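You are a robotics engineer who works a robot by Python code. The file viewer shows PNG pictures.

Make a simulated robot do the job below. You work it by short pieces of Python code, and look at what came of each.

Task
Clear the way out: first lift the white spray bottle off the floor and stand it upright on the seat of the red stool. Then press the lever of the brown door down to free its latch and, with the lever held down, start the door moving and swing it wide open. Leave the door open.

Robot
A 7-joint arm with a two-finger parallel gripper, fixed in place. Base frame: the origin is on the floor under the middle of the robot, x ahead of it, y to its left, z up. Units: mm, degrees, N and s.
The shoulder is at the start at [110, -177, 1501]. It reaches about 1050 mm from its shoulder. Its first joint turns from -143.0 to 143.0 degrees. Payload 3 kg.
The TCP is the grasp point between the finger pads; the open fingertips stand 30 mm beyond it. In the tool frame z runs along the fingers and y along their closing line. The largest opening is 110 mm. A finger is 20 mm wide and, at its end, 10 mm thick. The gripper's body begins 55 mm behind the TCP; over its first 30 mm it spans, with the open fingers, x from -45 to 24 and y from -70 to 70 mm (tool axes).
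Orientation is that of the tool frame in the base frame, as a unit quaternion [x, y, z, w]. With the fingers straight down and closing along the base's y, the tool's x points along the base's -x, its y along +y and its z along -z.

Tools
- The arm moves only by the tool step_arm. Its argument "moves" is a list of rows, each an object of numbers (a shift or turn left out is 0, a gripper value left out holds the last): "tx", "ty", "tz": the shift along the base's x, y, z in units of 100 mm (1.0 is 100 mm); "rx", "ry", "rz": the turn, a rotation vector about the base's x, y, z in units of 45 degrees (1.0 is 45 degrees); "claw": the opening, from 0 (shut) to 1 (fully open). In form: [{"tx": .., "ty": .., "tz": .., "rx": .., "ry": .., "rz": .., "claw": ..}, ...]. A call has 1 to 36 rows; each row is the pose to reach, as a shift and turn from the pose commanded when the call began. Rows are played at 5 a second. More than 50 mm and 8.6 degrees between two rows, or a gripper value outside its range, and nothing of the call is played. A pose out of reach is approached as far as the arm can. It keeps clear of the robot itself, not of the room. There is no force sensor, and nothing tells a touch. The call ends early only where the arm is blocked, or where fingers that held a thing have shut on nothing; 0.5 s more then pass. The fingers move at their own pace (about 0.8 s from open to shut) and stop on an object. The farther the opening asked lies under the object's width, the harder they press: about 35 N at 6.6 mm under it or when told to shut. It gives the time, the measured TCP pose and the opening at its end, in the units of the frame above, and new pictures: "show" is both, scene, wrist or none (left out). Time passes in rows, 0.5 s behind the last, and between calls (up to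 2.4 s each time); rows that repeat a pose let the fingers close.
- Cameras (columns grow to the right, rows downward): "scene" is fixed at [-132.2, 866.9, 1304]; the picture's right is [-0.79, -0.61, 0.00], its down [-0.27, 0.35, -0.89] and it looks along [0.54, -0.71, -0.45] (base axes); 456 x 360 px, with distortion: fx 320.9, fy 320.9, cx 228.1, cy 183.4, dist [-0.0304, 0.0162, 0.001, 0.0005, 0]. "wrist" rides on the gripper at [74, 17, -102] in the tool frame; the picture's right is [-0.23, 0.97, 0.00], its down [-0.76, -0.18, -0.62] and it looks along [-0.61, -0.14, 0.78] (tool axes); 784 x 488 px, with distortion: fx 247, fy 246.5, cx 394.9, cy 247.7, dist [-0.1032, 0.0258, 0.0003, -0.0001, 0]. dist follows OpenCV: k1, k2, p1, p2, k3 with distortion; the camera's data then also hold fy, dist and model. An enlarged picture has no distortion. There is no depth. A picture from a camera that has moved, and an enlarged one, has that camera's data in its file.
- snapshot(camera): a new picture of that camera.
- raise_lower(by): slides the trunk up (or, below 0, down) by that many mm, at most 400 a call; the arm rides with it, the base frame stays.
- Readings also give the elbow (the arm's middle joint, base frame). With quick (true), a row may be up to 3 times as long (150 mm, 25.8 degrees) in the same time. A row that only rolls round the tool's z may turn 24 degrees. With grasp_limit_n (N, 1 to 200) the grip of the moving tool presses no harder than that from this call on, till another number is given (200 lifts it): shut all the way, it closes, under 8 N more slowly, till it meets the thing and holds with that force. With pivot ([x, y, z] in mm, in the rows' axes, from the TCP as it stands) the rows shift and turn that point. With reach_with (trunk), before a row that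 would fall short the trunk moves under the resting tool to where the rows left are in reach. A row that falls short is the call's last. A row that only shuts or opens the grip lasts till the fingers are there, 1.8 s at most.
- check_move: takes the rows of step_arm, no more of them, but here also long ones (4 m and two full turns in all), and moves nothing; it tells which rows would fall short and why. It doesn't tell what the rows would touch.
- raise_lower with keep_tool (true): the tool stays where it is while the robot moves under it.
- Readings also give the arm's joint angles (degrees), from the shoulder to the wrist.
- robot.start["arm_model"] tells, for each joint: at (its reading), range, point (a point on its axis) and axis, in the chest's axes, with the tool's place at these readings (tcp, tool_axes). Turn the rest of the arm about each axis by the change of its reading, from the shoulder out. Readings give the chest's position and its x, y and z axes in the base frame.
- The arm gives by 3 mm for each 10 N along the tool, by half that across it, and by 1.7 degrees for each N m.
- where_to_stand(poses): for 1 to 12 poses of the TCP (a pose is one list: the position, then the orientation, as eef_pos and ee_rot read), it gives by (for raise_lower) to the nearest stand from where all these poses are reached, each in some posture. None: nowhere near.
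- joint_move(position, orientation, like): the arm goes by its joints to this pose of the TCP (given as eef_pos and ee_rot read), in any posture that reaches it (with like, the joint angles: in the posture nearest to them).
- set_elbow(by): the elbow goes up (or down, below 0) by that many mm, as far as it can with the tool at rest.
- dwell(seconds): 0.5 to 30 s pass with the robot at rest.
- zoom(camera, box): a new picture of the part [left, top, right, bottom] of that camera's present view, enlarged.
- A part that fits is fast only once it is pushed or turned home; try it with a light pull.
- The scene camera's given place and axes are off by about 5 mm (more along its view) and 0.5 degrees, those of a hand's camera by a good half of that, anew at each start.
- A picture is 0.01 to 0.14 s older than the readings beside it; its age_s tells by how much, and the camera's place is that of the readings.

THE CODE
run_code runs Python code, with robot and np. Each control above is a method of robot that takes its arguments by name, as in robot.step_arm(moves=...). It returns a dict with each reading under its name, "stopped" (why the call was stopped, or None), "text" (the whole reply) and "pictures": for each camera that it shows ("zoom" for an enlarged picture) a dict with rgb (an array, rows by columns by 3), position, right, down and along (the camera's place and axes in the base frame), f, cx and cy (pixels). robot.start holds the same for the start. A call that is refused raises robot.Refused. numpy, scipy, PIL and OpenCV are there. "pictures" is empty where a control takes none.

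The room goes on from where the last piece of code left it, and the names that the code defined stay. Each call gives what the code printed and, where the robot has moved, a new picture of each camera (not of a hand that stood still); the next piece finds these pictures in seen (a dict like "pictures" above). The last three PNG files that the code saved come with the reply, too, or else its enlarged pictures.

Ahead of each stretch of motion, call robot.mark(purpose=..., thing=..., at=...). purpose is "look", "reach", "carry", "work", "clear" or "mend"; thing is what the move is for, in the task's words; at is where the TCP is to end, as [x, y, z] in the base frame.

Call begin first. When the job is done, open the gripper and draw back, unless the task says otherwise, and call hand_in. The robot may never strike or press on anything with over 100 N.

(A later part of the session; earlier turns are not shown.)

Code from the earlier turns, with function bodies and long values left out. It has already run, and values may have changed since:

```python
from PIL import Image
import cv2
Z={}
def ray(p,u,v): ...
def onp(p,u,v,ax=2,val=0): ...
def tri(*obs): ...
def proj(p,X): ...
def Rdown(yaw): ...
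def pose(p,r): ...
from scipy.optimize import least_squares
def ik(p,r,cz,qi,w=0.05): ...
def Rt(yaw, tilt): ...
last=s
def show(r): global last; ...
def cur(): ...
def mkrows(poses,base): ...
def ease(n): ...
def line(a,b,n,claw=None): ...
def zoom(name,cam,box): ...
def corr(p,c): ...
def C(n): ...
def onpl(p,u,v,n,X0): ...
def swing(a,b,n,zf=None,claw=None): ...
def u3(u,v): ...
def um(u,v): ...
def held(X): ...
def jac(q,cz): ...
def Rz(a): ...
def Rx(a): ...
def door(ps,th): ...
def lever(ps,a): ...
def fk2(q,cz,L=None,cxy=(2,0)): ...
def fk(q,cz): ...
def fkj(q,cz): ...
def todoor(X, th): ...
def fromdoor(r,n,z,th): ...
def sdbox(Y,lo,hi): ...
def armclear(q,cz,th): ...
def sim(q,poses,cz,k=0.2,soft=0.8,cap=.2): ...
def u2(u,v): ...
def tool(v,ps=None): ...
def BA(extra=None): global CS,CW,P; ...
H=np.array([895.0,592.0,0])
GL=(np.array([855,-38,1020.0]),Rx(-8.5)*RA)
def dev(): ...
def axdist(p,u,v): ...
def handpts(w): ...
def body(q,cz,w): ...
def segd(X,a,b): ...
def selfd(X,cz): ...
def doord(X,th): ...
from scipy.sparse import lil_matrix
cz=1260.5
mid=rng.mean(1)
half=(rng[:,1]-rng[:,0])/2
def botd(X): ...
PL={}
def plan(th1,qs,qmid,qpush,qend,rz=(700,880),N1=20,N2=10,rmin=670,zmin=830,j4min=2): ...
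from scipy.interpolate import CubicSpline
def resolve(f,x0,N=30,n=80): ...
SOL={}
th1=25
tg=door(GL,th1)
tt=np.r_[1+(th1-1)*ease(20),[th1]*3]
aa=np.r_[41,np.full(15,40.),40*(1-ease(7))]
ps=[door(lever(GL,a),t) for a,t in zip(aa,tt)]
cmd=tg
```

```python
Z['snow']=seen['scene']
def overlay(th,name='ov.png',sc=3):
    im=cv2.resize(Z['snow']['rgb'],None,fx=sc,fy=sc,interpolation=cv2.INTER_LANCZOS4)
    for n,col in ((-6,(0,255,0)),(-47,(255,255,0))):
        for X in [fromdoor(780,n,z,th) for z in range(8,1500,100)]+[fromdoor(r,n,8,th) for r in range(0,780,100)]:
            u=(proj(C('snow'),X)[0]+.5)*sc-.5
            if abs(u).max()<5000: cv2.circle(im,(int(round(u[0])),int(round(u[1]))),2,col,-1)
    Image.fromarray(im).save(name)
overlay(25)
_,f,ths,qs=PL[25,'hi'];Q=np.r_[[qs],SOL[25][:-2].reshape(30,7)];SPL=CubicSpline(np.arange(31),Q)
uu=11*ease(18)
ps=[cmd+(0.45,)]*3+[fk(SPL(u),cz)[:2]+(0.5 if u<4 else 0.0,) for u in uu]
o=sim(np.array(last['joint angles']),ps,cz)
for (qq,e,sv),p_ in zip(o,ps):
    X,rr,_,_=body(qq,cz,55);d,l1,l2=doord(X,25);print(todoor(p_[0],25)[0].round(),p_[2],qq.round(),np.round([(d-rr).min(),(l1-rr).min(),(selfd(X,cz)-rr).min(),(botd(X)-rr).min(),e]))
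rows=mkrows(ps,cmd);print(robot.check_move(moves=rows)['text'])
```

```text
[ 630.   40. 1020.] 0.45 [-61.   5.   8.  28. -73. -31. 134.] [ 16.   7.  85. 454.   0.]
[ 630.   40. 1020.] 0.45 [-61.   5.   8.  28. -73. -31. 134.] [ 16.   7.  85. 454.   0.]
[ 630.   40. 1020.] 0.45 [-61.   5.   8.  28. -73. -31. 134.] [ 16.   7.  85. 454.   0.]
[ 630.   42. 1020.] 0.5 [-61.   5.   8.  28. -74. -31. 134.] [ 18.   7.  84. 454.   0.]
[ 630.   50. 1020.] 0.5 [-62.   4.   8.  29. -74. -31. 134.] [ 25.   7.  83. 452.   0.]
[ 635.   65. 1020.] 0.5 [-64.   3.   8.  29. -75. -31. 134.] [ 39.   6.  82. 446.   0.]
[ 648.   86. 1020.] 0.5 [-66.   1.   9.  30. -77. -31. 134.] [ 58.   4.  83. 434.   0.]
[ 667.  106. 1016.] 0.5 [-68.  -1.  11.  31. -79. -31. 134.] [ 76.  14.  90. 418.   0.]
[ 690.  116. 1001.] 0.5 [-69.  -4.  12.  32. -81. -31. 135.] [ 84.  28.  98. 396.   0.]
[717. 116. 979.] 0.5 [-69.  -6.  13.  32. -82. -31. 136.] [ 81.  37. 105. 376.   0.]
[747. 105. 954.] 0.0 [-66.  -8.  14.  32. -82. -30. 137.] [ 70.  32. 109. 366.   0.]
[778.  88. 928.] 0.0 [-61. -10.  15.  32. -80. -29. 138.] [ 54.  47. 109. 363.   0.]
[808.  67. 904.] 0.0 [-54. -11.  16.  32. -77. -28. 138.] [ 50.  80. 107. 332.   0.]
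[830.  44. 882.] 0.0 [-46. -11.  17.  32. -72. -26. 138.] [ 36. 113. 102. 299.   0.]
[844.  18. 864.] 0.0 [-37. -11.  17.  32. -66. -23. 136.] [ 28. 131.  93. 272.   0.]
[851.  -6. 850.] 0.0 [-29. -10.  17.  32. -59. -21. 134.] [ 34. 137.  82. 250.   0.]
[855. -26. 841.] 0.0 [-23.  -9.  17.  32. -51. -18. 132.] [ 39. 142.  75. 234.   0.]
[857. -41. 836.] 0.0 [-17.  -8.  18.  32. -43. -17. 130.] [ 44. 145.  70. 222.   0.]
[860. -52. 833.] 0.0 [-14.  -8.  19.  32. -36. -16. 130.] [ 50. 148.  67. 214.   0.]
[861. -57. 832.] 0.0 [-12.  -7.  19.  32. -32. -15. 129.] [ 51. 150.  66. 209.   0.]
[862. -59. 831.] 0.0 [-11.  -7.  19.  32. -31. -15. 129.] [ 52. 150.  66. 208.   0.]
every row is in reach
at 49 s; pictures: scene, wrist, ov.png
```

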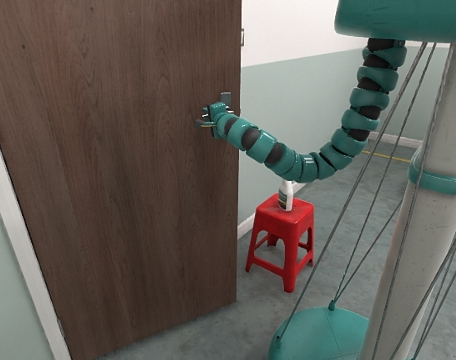

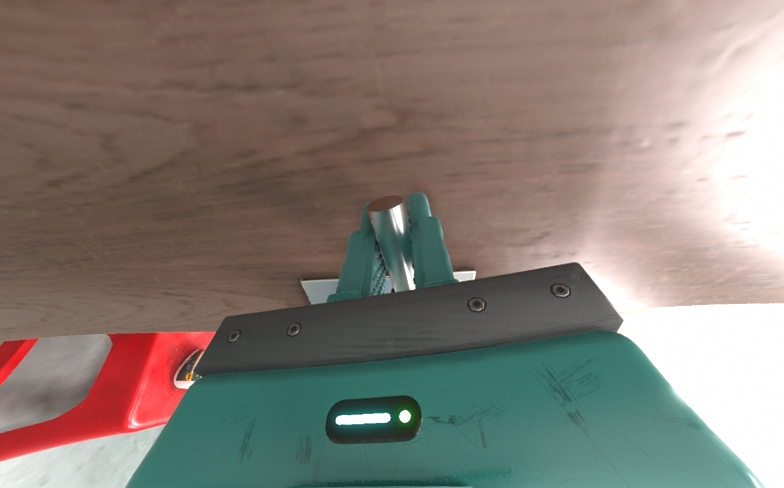

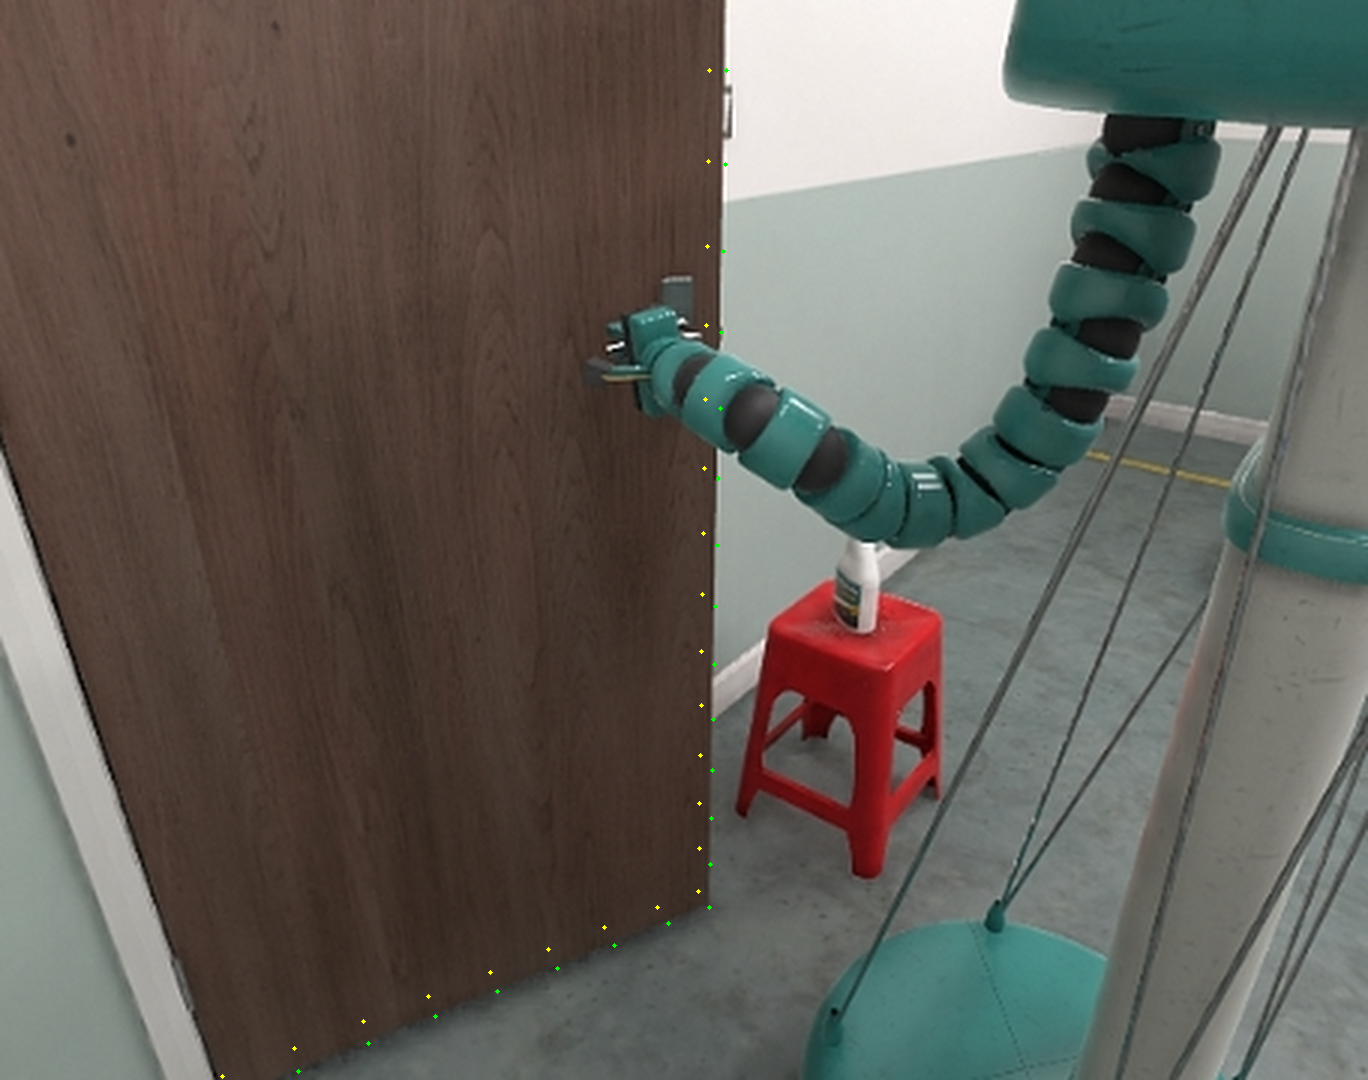

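```python
robot.mark(purpose='reach',thing='brown door',at=fk(Q[20],cz)[0].round().tolist())
show(robot.step_arm(moves=rows));cmd=ps[-1][:2];dev()
Z['snow']=seen['scene'];overlay(25)
```

```text
{'stopped': None, 'time_s': 54.8, 'eef_pos': [583.5, -212.2, 831.0], 'ee_rot': [0.445, 0.627, 0.282, 0.574], 'gripper_width': 0.0, 'joint angles': [-12.4, -7.2, 19.2, 31.6, -32.0, -15.7, 130.2], 'elbow': [166.8, -280.2, 853.5], 'trunk travel left (down, up)': [-653.0, 237.0], 'chest position': [1.2, -2.1, 1260.7]}
dev [-1.26  1.71 -0.27] [-0.28 -0.05 -0.35]
at 55 s; pictures: scene, wrist, ov.png
```

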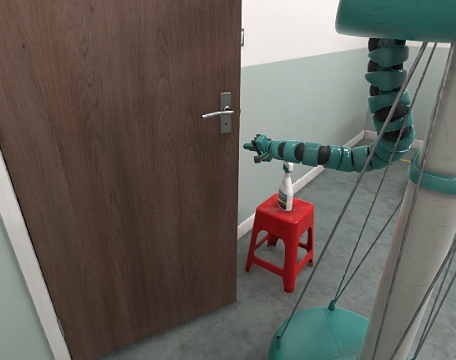

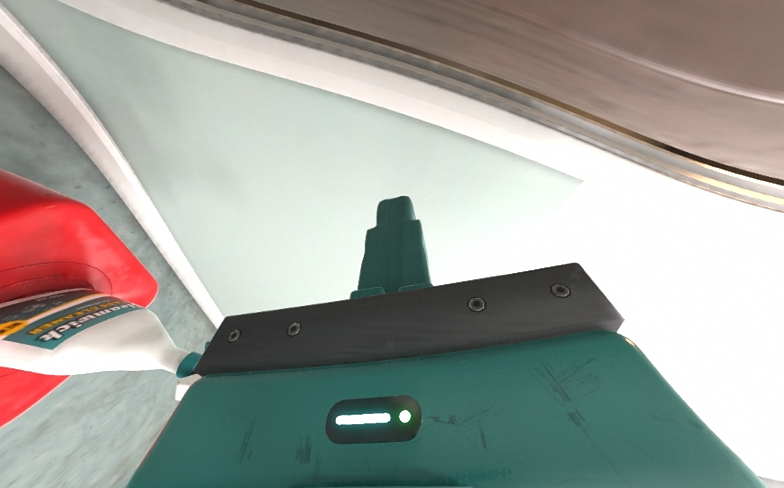

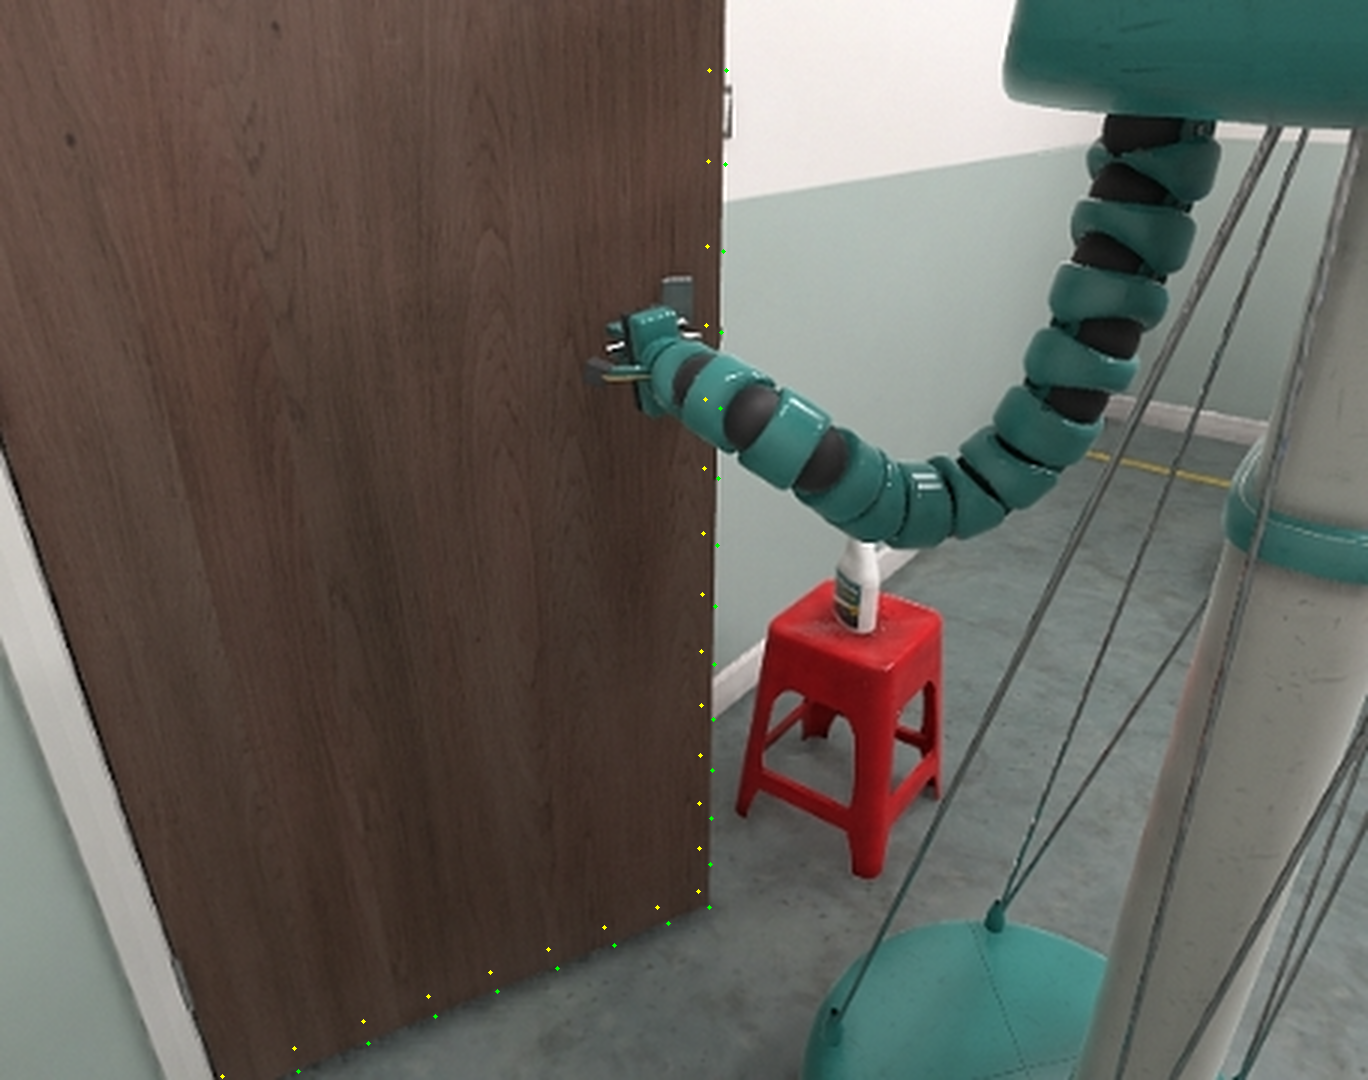

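```python
Z['snow']=seen['scene'];Z['wnow']=seen['wrist']
er=Rz(-25).apply([0,-1,0])
for uv in ((300,17),(545,93),(700,160),(600,28),(760,103)):
    print(uv,todoor(onpl(C('wnow'),*uv,er,fromdoor(779,0,0,25)),25)[0].round())
qs=np.array(last['joint angles']);N1,N2=9,12;N=N1+N2
ths=np.r_[np.full(N1,25),np.linspace(25,90,N2+1)[1:]]
p0,R0,_,_=fkj(qs,cz)
TIP=np.array([[x,y,30.] for x in (-9,9) for y in (-8,8)])
def f(x,rep=False):
    Q=x[:-2].reshape(N,7);r_,z_=x[-2:]*10;res=[];F=[np.r_[qs*1.0,p0*.3,R0.ravel()*25]]*2
    for i in range(N):
        q=Q[i];X,rr,p,Rm=body(q,cz,0);d,l1,l2=doord(X,ths[i]);d=d-rr;l1=l1-rr;l2=l2-rr
        m=np.full(len(X),60.);m[29:37]=45 if i<N1-3 else (35 if i==N1-3 else 20 if i==N1-2 else -20);m[37:]=50 if i<N1-2 else 35
        sd_=selfd(X,cz)-rr
        F.append(np.r_[q*1.0,p*.3,Rm.ravel()*25])
        c=(todoor(p+Rm[:,2]*20,ths[i])[0]-[r_,-61,z_])*[3,5,1]*(i>=N1-1)
        res.append(np.r_[np.maximum(0,m-d),np.maximum(0,60-l2),np.maximum(0,75-sd_),np.maximum(0,150-(botd(X)-rr)),
          c,300*np.maximum(0,abs(q-mid)/half-0.8),0.5*(F[-1]-F[-2]),F[-1]-2*F[-2]+F[-3],3*np.maximum(0,r_-712),3*np.maximum(0,5-q[3]),np.maximum(0,825-p[2])])
        if rep: print(i,round(ths[i]),q.round(),p.round(),Rm[:,2].round(2),'door',d[:29].min().round(),d[29:37].min().round(),d[37:].min().round(),'lev',min(l1.min(),l2.min()).round(),'self',sd_.min().round(),'bot',(botd(X)-rr).min().round())
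    return np.concatenate(res)
x0=np.r_[SPL(np.r_[np.linspace(11,20,N1+1)[1:],np.linspace(20,30,N2+1)[1:]]).ravel(),71.2,83.5]
x,c=resolve(f,x0,N=N,n=60);print(c,x[-2:]);f(x,True)
Q2=np.r_[[qs],x[:-2].reshape(N,7)];rc_,zc_=x[-2:]*10
```

```text
(300, 17) [779. -47. 764.]
(545, 93) [779. -41. 864.]
(700, 160) [779. -46. 938.]
(600, 28) [779.   1. 855.]
(760, 103) [779.  -7. 900.]
2168.4643297122493 [71.21 85.72]
0 25 [-10.  -6.  23.  32. -21. -16. 124.] [ 600. -224.  826.] [ 0.96 -0.15 -0.24] door 94.0 76.0 48.0 lev 152.0 self 67.0 bot 198.0
1 25 [ -5.  -5.  26.  32.  -4. -16. 112.] [ 613. -236.  824.] [ 0.94 -0.11 -0.33] door 95.0 86.0 47.0 lev 154.0 self 67.0 bot 189.0
2 25 [  0.  -3.  28.  32.  16. -16.  98.] [ 625. -244.  825.] [ 0.9  -0.04 -0.43] door 100.0 95.0 49.0 lev 153.0 self 72.0 bot 184.0
3 25 [  5.  -1.  27.  31.  36. -17.  84.] [ 637. -244.  827.] [ 0.85  0.06 -0.53] door 104.0 97.0 49.0 lev 146.0 self 82.0 bot 186.0
4 25 [  7.   2.  25.  30.  56. -20.  70.] [ 651. -233.  832.] [ 0.76  0.22 -0.61] door 104.0 94.0 49.0 lev 134.0 self 97.0 bot 194.0
5 25 [  7.   5.  23.  27.  73. -23.  58.] [ 664. -212.  840.] [ 0.64  0.44 -0.64] door 102.0 84.0 50.0 lev 118.0 self 112.0 bot 208.0
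6 25 [  4.   7.  21.  22.  88. -27.  47.] [ 671. -181.  849.] [ 0.47  0.67 -0.58] door 99.0 67.0 48.0 lev 100.0 self 117.0 bot 222.0
7 25 [ -1.   9.  21.  18.  99. -30.  39.] [ 669. -141.  858.] [ 0.3   0.84 -0.44] door 84.0 44.0 40.0 lev 81.0 self 118.0 bot 226.0
8 25 [ -6.  10.  21.  16. 109. -32.  33.] [ 645. -101.  864.] [ 0.16  0.94 -0.3 ] door 57.0 3.0 19.0 lev 70.0 self 118.0 bot 209.0
9 30 [ -8.   7.  23.  18. 118. -32.  30.] [586. -72. 862.] [ 0.05  0.97 -0.25] door 69.0 3.0 31.0 lev 69.0 self 115.0 bot 205.0
10 36 [ -9.   5.  24.  20. 124. -31.  28.] [529. -41. 861.] [-0.06  0.98 -0.21] door 84.0 3.0 43.0 lev 68.0 self 109.0 bot 209.0
11 41 [-12.   3.  23.  21. 128. -31.  27.] [475.  -3. 860.] [-0.19  0.97 -0.15] door 101.0 3.0 57.0 lev 71.0 self 100.0 bot 218.0
12 47 [-16.   2.  22.  22. 129. -31.  26.] [425.  40. 859.] [-0.31  0.95 -0.08] door 117.0 3.0 70.0 lev 77.0 self 94.0 bot 234.0
13 52 [-23.   1.  19.  22. 128. -31.  25.] [379.  88. 857.] [-0.41  0.91  0.  ] door 128.0 4.0 79.0 lev 87.0 self 90.0 bot 262.0
14 58 [-30.   0.  15.  22. 125. -30.  24.] [337. 140. 856.] [-0.48  0.87  0.08] door 132.0 3.0 82.0 lev 95.0 self 89.0 bot 298.0
15 63 [-38.   1.  12.  21. 122. -29.  23.] [299. 197. 854.] [-0.52  0.84  0.15] door 130.0 4.0 78.0 lev 102.0 self 89.0 bot 338.0
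16 68 [-46.   2.   8.  20. 119. -27.  22.] [267. 256. 853.] [-0.54  0.82  0.2 ] door 126.0 4.0 73.0 lev 107.0 self 87.0 bot 380.0
17 74 [-52.   3.   5.  18. 115. -25.  21.] [239. 318. 853.] [-0.54  0.81  0.23] door 122.0 4.0 70.0 lev 109.0 self 84.0 bot 425.0
18 79 [-57.   5.   3.  16. 112. -23.  20.] [217. 382. 853.] [-0.52  0.82  0.23] door 118.0 4.0 66.0 lev 109.0 self 84.0 bot 465.0
19 85 [-61.   8.   1.  14. 110. -21.  19.] [202. 447. 853.] [-0.49  0.85  0.2 ] door 116.0 3.0 60.0 lev 106.0 self 84.0 bot 502.0
20 90 [-65.  11.  -1.  11. 109. -18.  18.] [192. 513. 855.] [-0.44  0.89  0.14] door 115.0 3.0 56.0 lev 100.0 self 76.0 bot 542.0
at 55 s; pictures: none, as the robot has not moved
```

```python
SP2=CubicSpline(np.arange(N+1),Q2)
def pushpose(th):
    r=fk(SP2(N1+(th-25)/65*N2),cz)[1]
    return (fromdoor(rc_,-61,857,th)-r.apply([0,0,20]),r)
BOX=np.array([[x_,y_,z_] for x_ in (-45,-10,24) for y_ in np.linspace(-62,62,7) for z_ in (-55,-70,-85)],float)
def verify(ps,tt,q=None):
    for k in (0,.2):
        o=sim(np.array(last['joint angles']) if q is None else q,ps,cz,k=k);cl=[]
        for (qq,e,sv),t,p_ in zip(o,tt,ps):
            X,rr,_,_=body(qq,cz,0);d,l1,l2=doord(X,t)
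            cl.append([(d-rr)[:29].min(),(d-rr)[37:].min(),doord(p_[0]+p_[1].apply(BOX),t)[0].min(),(l2-rr).min(),(selfd(X,cz)-rr).min(),(botd(X)-rr).min(),-e,sv])
        print(k,'arm,hand,box,lever,self,bottle,err,sv',np.min(cl,0),o[-1][0].round())
    al=[cmd]+ps
    print('steps',max(np.linalg.norm(al[i+1][0]-al[i][0]) for i in range(len(ps))),max(np.degrees((al[i+1][1]*al[i][1].inv()).magnitude()) for i in range(len(ps))))
uu=np.linspace(0,N1,200);fp=[fk(SP2(u),cz)[:2] for u in uu]
sl=np.r_[0,np.cumsum([np.hypot(np.linalg.norm(fp[i+1][0]-fp[i][0])/3,np.degrees((fp[i+1][1]*fp[i][1].inv()).magnitude())) for i in range(199)])]
def trap(n,a=4):
    v=np.minimum(1,np.minimum(np.arange(n)+.5,n-np.arange(n)-.5)/a);return np.cumsum(v)/v.sum()
off=pushpose(25)[0]-fp[-1][0]
appr=[]
for w in trap(17,3.5):
    p_,r_=fk(SP2(np.interp(w*sl[-1],sl,uu)),cz)[:2];appr.append((p_+off*w,r_))
t1=25+20*ease(19);t2=45+45*ease(32)
psA=appr+[pushpose(t) for t in t1]
verify(psA+[pushpose(t) for t in t2],np.r_[[25]*17,t1,t2])
print([round(doord(p_[0]+p_[1].apply(TIP),t)[0].min(),1) for p_,t in zip(psA,np.r_[[25]*17,t1])])
rows=mkrows(psA,cmd);print(robot.check_move(moves=rows)['text'])
print(robot.check_move(moves=mkrows((psA+[pushpose(t) for t in t2])[1::2],cmd))['text'])
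```

```text
0 arm,hand,box,lever,self,bottle,err,sv [ 54.64  16.64  11.38  68.37  52.82 184.56  -0.     0.91] [-34.  11. -17.   8.  83. -19.  12.]
0.2 arm,hand,box,lever,self,bottle,err,sv [ 54.64  16.64  11.38  68.37  66.88 184.56  -0.     1.24] [-51.  11.  -9.  10.  95. -19.  17.]
steps 26.36577730124948 8.710070581112435
[np.float64(72.6), np.float64(79.4), np.float64(89.6), np.float64(102.8), np.float64(109.1), np.float64(107.5), np.float64(102.1), np.float64(95.2), np.float64(86.1), np.float64(77.5), np.float64(69.1), np.float64(58.6), np.float64(45.5), np.float64(29.2), np.float64(14.6), np.float64(4.2), np.float64(0.5), np.float64(0.5), np.float64(0.4), np.float64(0.2), np.float64(0.1), np.float64(-0.0), np.float64(-0.2), np.float64(-0.3), np.float64(-0.4), np.float64(-0.4), np.float64(-0.5), np.float64(-0.5), np.float64(-0.5), np.float64(-0.4), np.float64(-0.3), np.float64(-0.2), np.float64(-0.1), np.float64(0.0), np.float64(0.1), np.float64(0.1)]
every row is in reach
every row is in reach
at 55 s; pictures: scene, wrist
```

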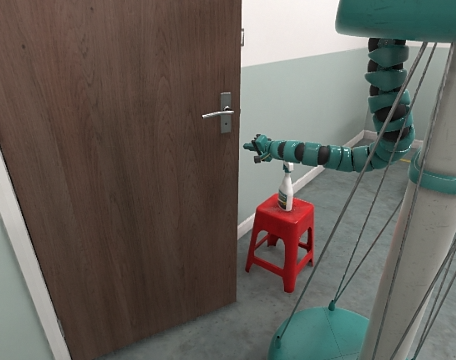

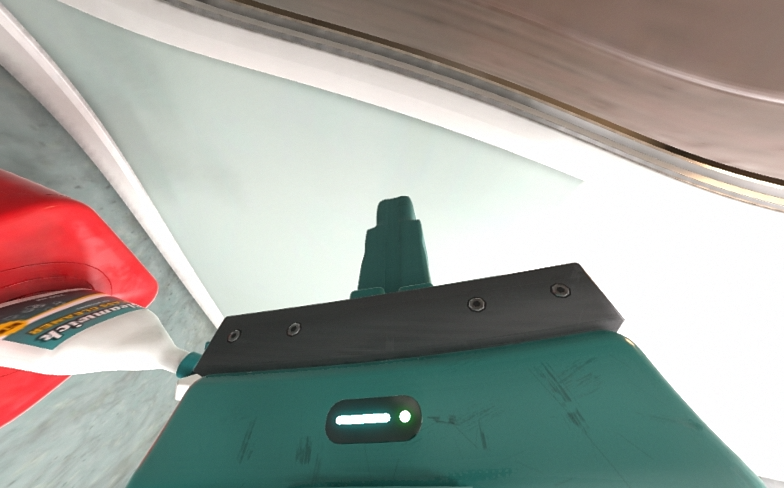

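```python
rc_=719
off=pushpose(25)[0]-fp[-1][0]
n=20;v=np.minimum(1,np.minimum((np.arange(n)+.5)/3,(n-np.arange(n)-.5)/7));ww=np.cumsum(v)/v.sum()
appr=[]
for w in ww:
    p_,r_=fk(SP2(np.interp(w*sl[-1],sl,uu)),cz)[:2];appr.append((p_+off*w,r_))
t1=25+15*ease(16)
psA=appr+[pushpose(t) for t in t1];verify(psA,np.r_[[25]*20,t1])
robot.mark(purpose='work',thing='brown door',at=pushpose(90)[0].round().tolist())
show(robot.step_arm(moves=mkrows(psA,cmd)));cmd=psA[-1];dev()
Z['snow']=robot.snapshot(camera='scene')['pictures']['scene'];overlay(40)
```

```text
0 arm,hand,box,lever,self,bottle,err,sv [ 60.28  20.39  15.11  71.54  66.86 183.28  -0.     1.38] [ 10.   4.   8.  23. 102. -37.  35.]
0.2 arm,hand,box,lever,self,bottle,err,sv [ 60.28  20.39  15.11  71.54  66.86 183.28  -0.     1.41] [  3.   4.  14.  23. 110. -35.  33.]
steps 17.10334095175469 7.889204069825442
{'stopped': None, 'time_s': 62.3, 'eef_pos': [482.4, -17.2, 861.2], 'ee_rot': [0.092, 0.758, 0.621, -0.175], 'gripper_width': 0.0, 'joint angles': [3.6, 3.9, 13.3, 22.7, 109.6, -34.6, 33.3], 'elbow': [307.6, -293.6, 861.1], 'trunk travel left (down, up)': [-653.0, 237.0], 'chest position': [0.8, -1.3, 1261.5]}
dev [-0.3   0.27  0.89] [-0.07  0.   -0.34]
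at 62 s; pictures: scene, wrist, ov.png
```

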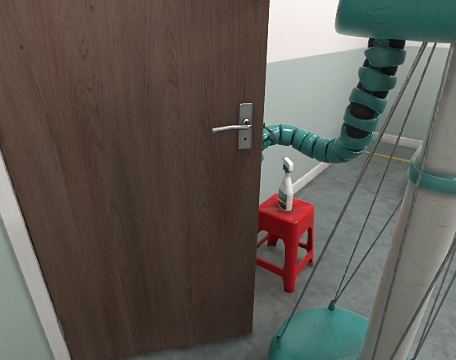

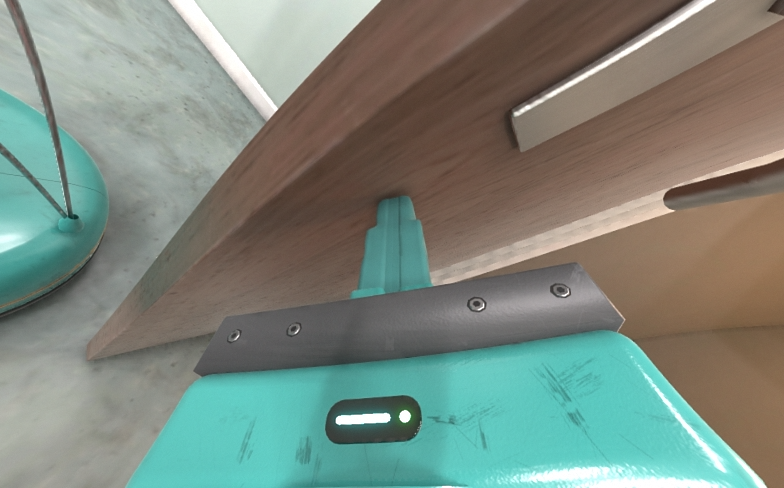

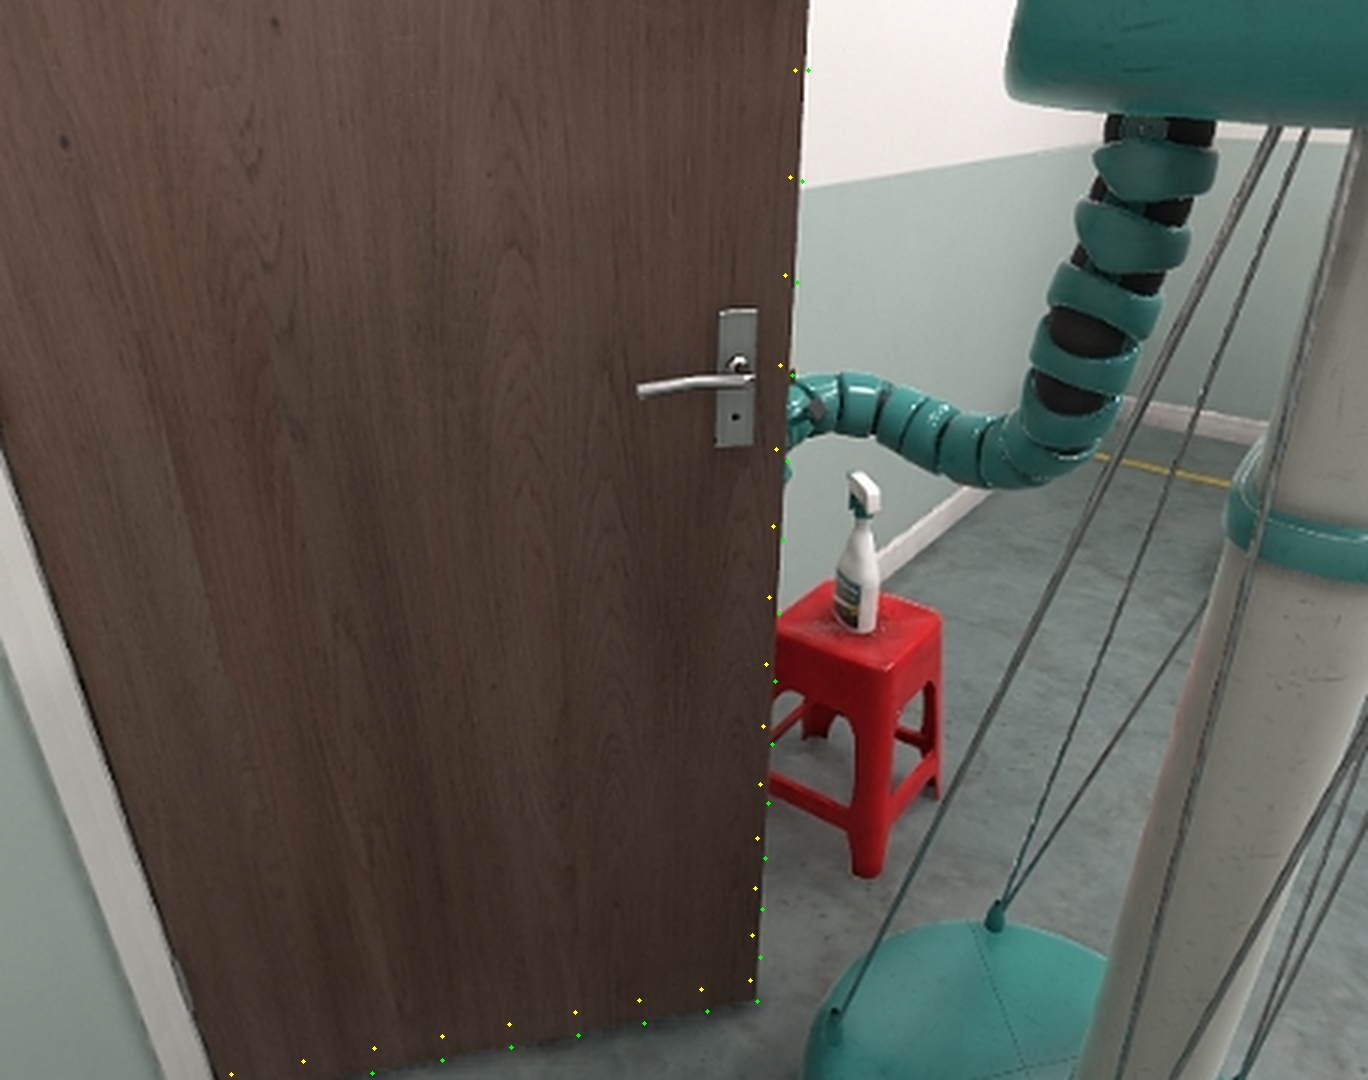

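```python
Z['wnow']=seen['wrist']
for uv in ((90,150),(104,178),(109,205),(104,240),(80,272)):
    print(uv,[(z,onp(C('wnow'),*uv,2,z)[:2].round().tolist(),np.linalg.norm((onp(C('wnow'),*uv,2,z)-H)[:2]).round()) for z in (30,150)])
v=np.minimum(1,np.minimum((np.arange(32)+.5)/6,(32-np.arange(32)-.5)/11));t2=40+50.3*np.cumsum(v)/v.sum()
psB=[pushpose(t) for t in t2];verify(psB,t2)
rows=mkrows(psB,cmd);print(robot.check_move(moves=rows)['text'])
```

```text
(90, 150) [(30, [-2.0, 328.0], np.float64(935.0)), (150, [56.0, 268.0], np.float64(899.0))]
(104, 178) [(30, [76.0, 294.0], np.float64(872.0)), (150, [124.0, 238.0], np.float64(849.0))]
(109, 205) [(30, [145.0, 247.0], np.float64(826.0)), (150, [184.0, 197.0], np.float64(814.0))]
(104, 240) [(30, [219.0, 172.0], np.float64(796.0)), (150, [247.0, 133.0], np.float64(794.0))]
(80, 272) [(30, [260.0, 89.0], np.float64(810.0)), (150, [283.0, 61.0], np.float64(810.0))]
0 arm,hand,box,lever,self,bottle,err,sv [ 99.19  55.59  48.97  72.44  59.38 210.93  -0.     1.05] [-42.  11. -14.   9.  87. -19.  15.]
0.2 arm,hand,box,lever,self,bottle,err,sv [ 99.19  55.59  48.97  72.43  68.31 210.95  -0.     1.19] [-50.  11. -10.  10.  94. -18.  17.]
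steps 27.04434126324293 3.171162285153903
every row is in reach
at 62 s; pictures: scene, wrist
```

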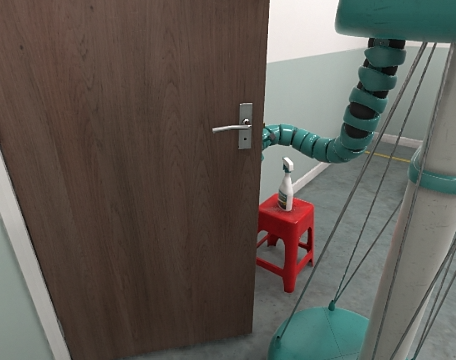

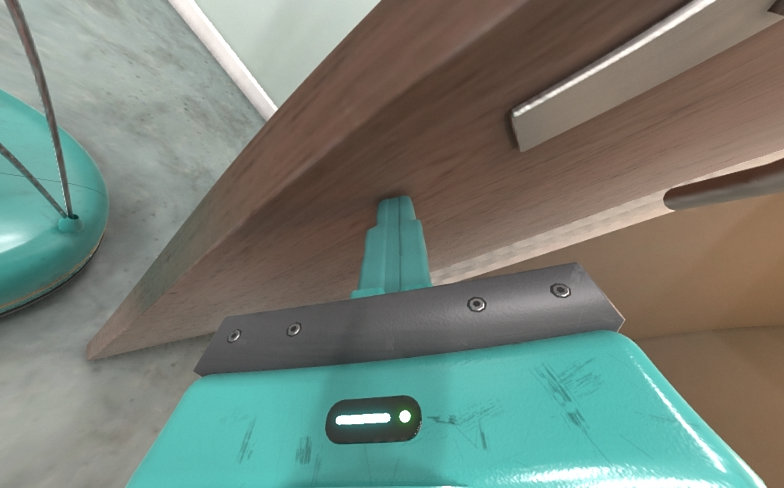

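```python
robot.mark(purpose='work',thing='brown door',at=psB[-1][0].round().tolist())
show(robot.step_arm(moves=rows));cmd=psB[-1];dev()
Z['snow']=robot.snapshot(camera='scene')['pictures']['scene'];overlay(90.3)
```

```text
{'stopped': None, 'time_s': 69.7, 'eef_pos': [185.2, 517.0, 854.3], 'ee_rot': [0.082, 0.653, 0.629, -0.413], 'gripper_width': 0.0, 'joint angles': [-43.4, 11.0, -13.5, 9.0, 88.6, -18.4, 14.2], 'elbow': [225.2, 106.8, 874.6], 'trunk travel left (down, up)': [-653.0, 237.0], 'chest position': [0.9, 1.0, 1261.5]}
dev [ 0.69 -0.02  0.01] [ 0.01 -0.33 -0.33]
at 70 s; pictures: scene, wrist, ov.png
```

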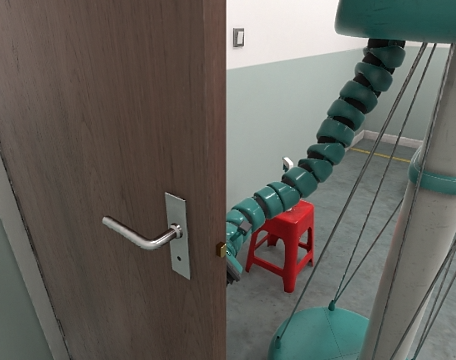

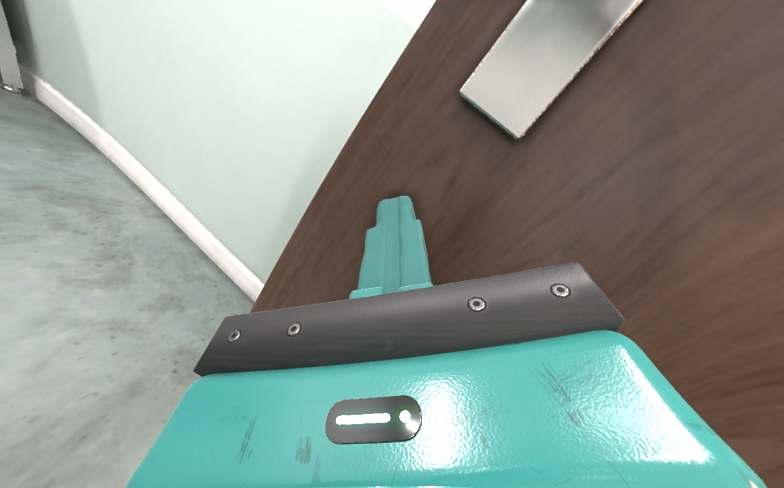

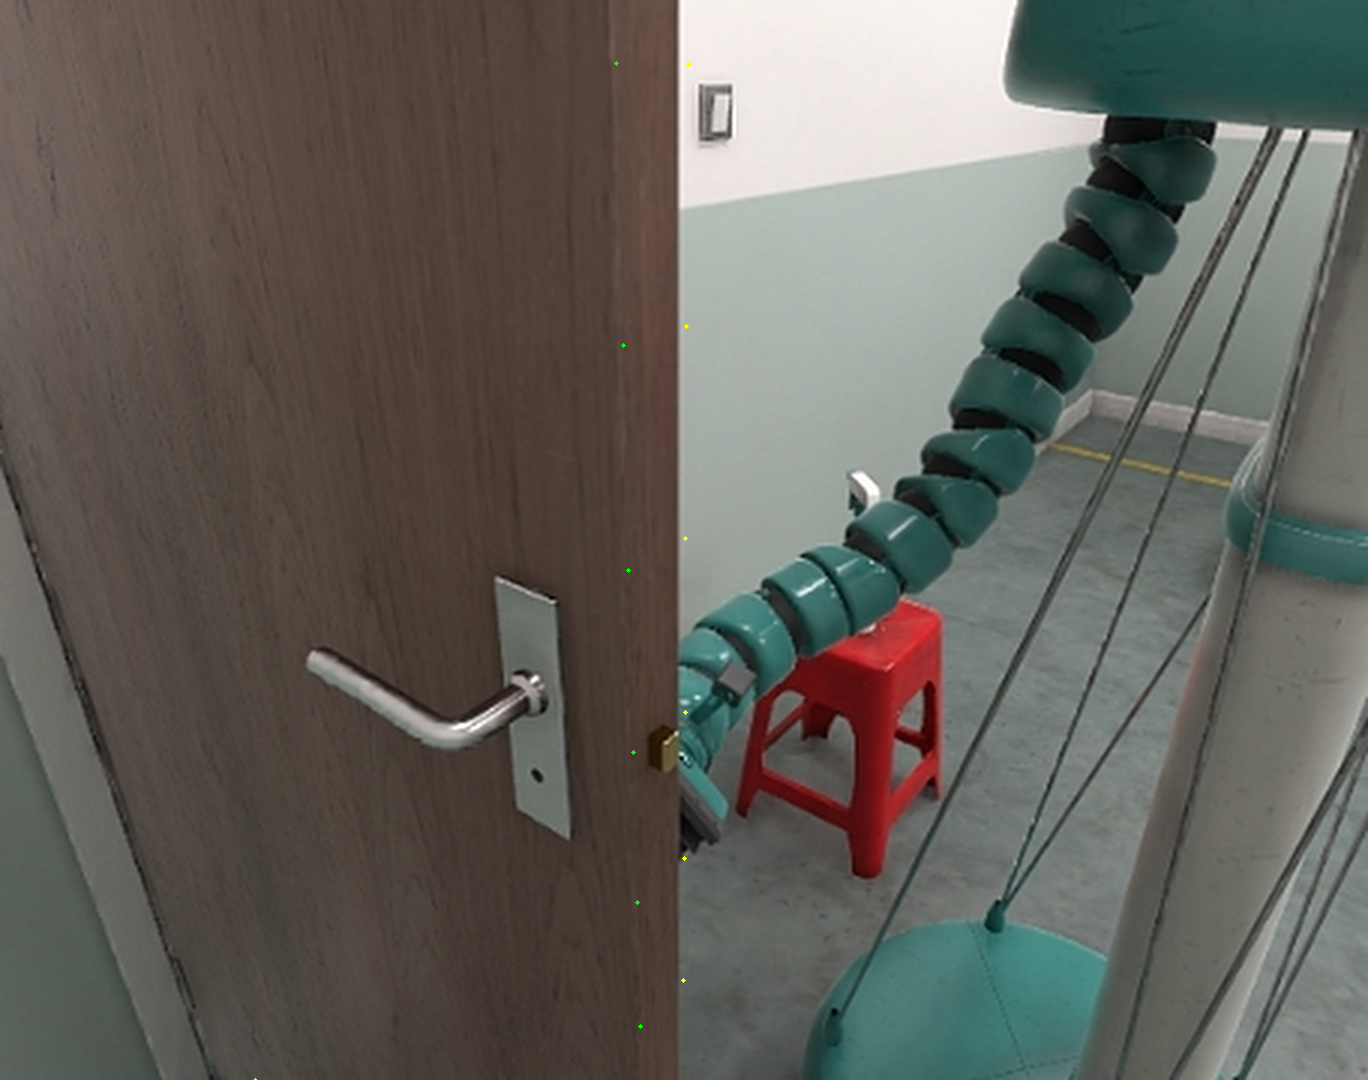

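```python
end=(cmd[0]+[105,-160,0],cmd[1])
ps=line(cmd,end,9);ps=[(p_,r_,0.0 if i<2 else 1.0) for i,(p_,r_,_) in enumerate(ps)]
verify(ps,[90.3]*9)
o=sim(np.array(last['joint angles']),ps,cz);ok=min((selfd(body(a[0],cz,110)[0],cz)-body(a[0],cz,110)[1]).min() for a in o)>35
rows=mkrows(ps,cmd);ck=robot.check_move(moves=rows)['text'];print(ck,ok)
if ok and ck.startswith('every'):
    robot.mark(purpose='clear',thing='brown door',at=end[0].round().tolist())
    show(robot.step_arm(moves=rows));cmd=end
    Z['snow']=robot.snapshot(camera='scene')['pictures']['scene'];overlay(90.3)
    zoom('sfin','scene',[235,140,335,300])
```

```text
0 arm,hand,box,lever,self,bottle,err,sv [120.2   61.06  54.44 101.08  69.27 466.96  -0.     1.14] [-35.   5.  -6.  18.  87. -26.  37.]
0.2 arm,hand,box,lever,self,bottle,err,sv [120.2   61.06  54.44 101.08  69.27 466.96  -0.     1.14] [-35.   5.  -6.  18.  87. -26.  37.]
steps 31.764839016317723 0.0
every row is in reach True
{'stopped': None, 'time_s': 71.9, 'eef_pos': [288.3, 355.7, 853.7], 'ee_rot': [0.082, 0.652, 0.628, -0.416], 'gripper_width': 109.7, 'joint angles': [-37.5, 4.6, -4.4, 18.5, 89.9, -25.6, 36.7], 'elbow': [252.9, -19.5, 825.2], 'trunk travel left (down, up)': [-653.0, 237.0], 'chest position': [1.1, 0.3, 1260.6]}
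at 72 s; pictures: scene, wrist, ov.png, sfin.png
```

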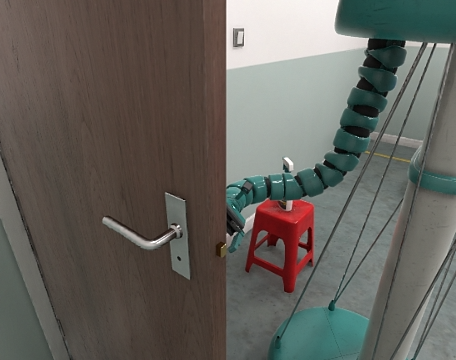

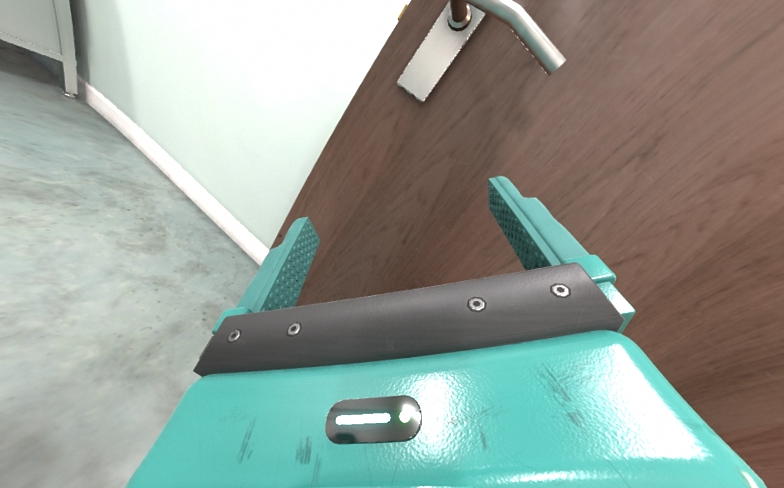

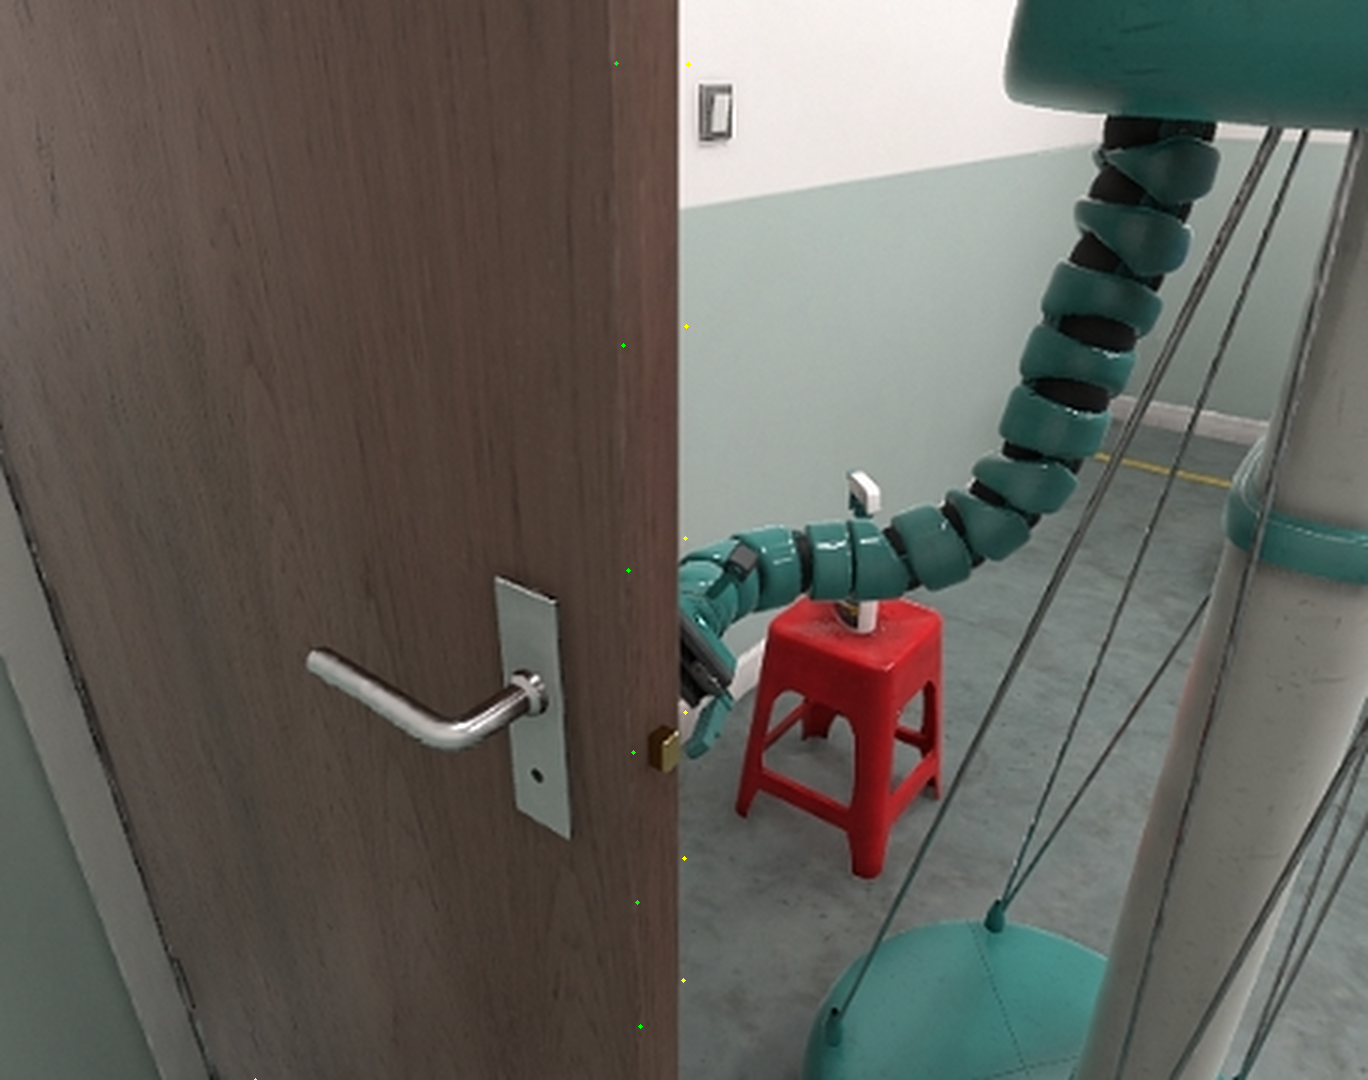

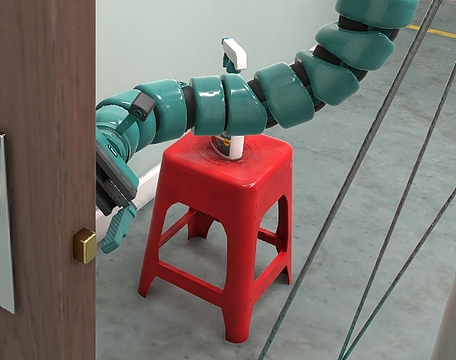

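Request:
hand_in()

```text
Handed in.
```

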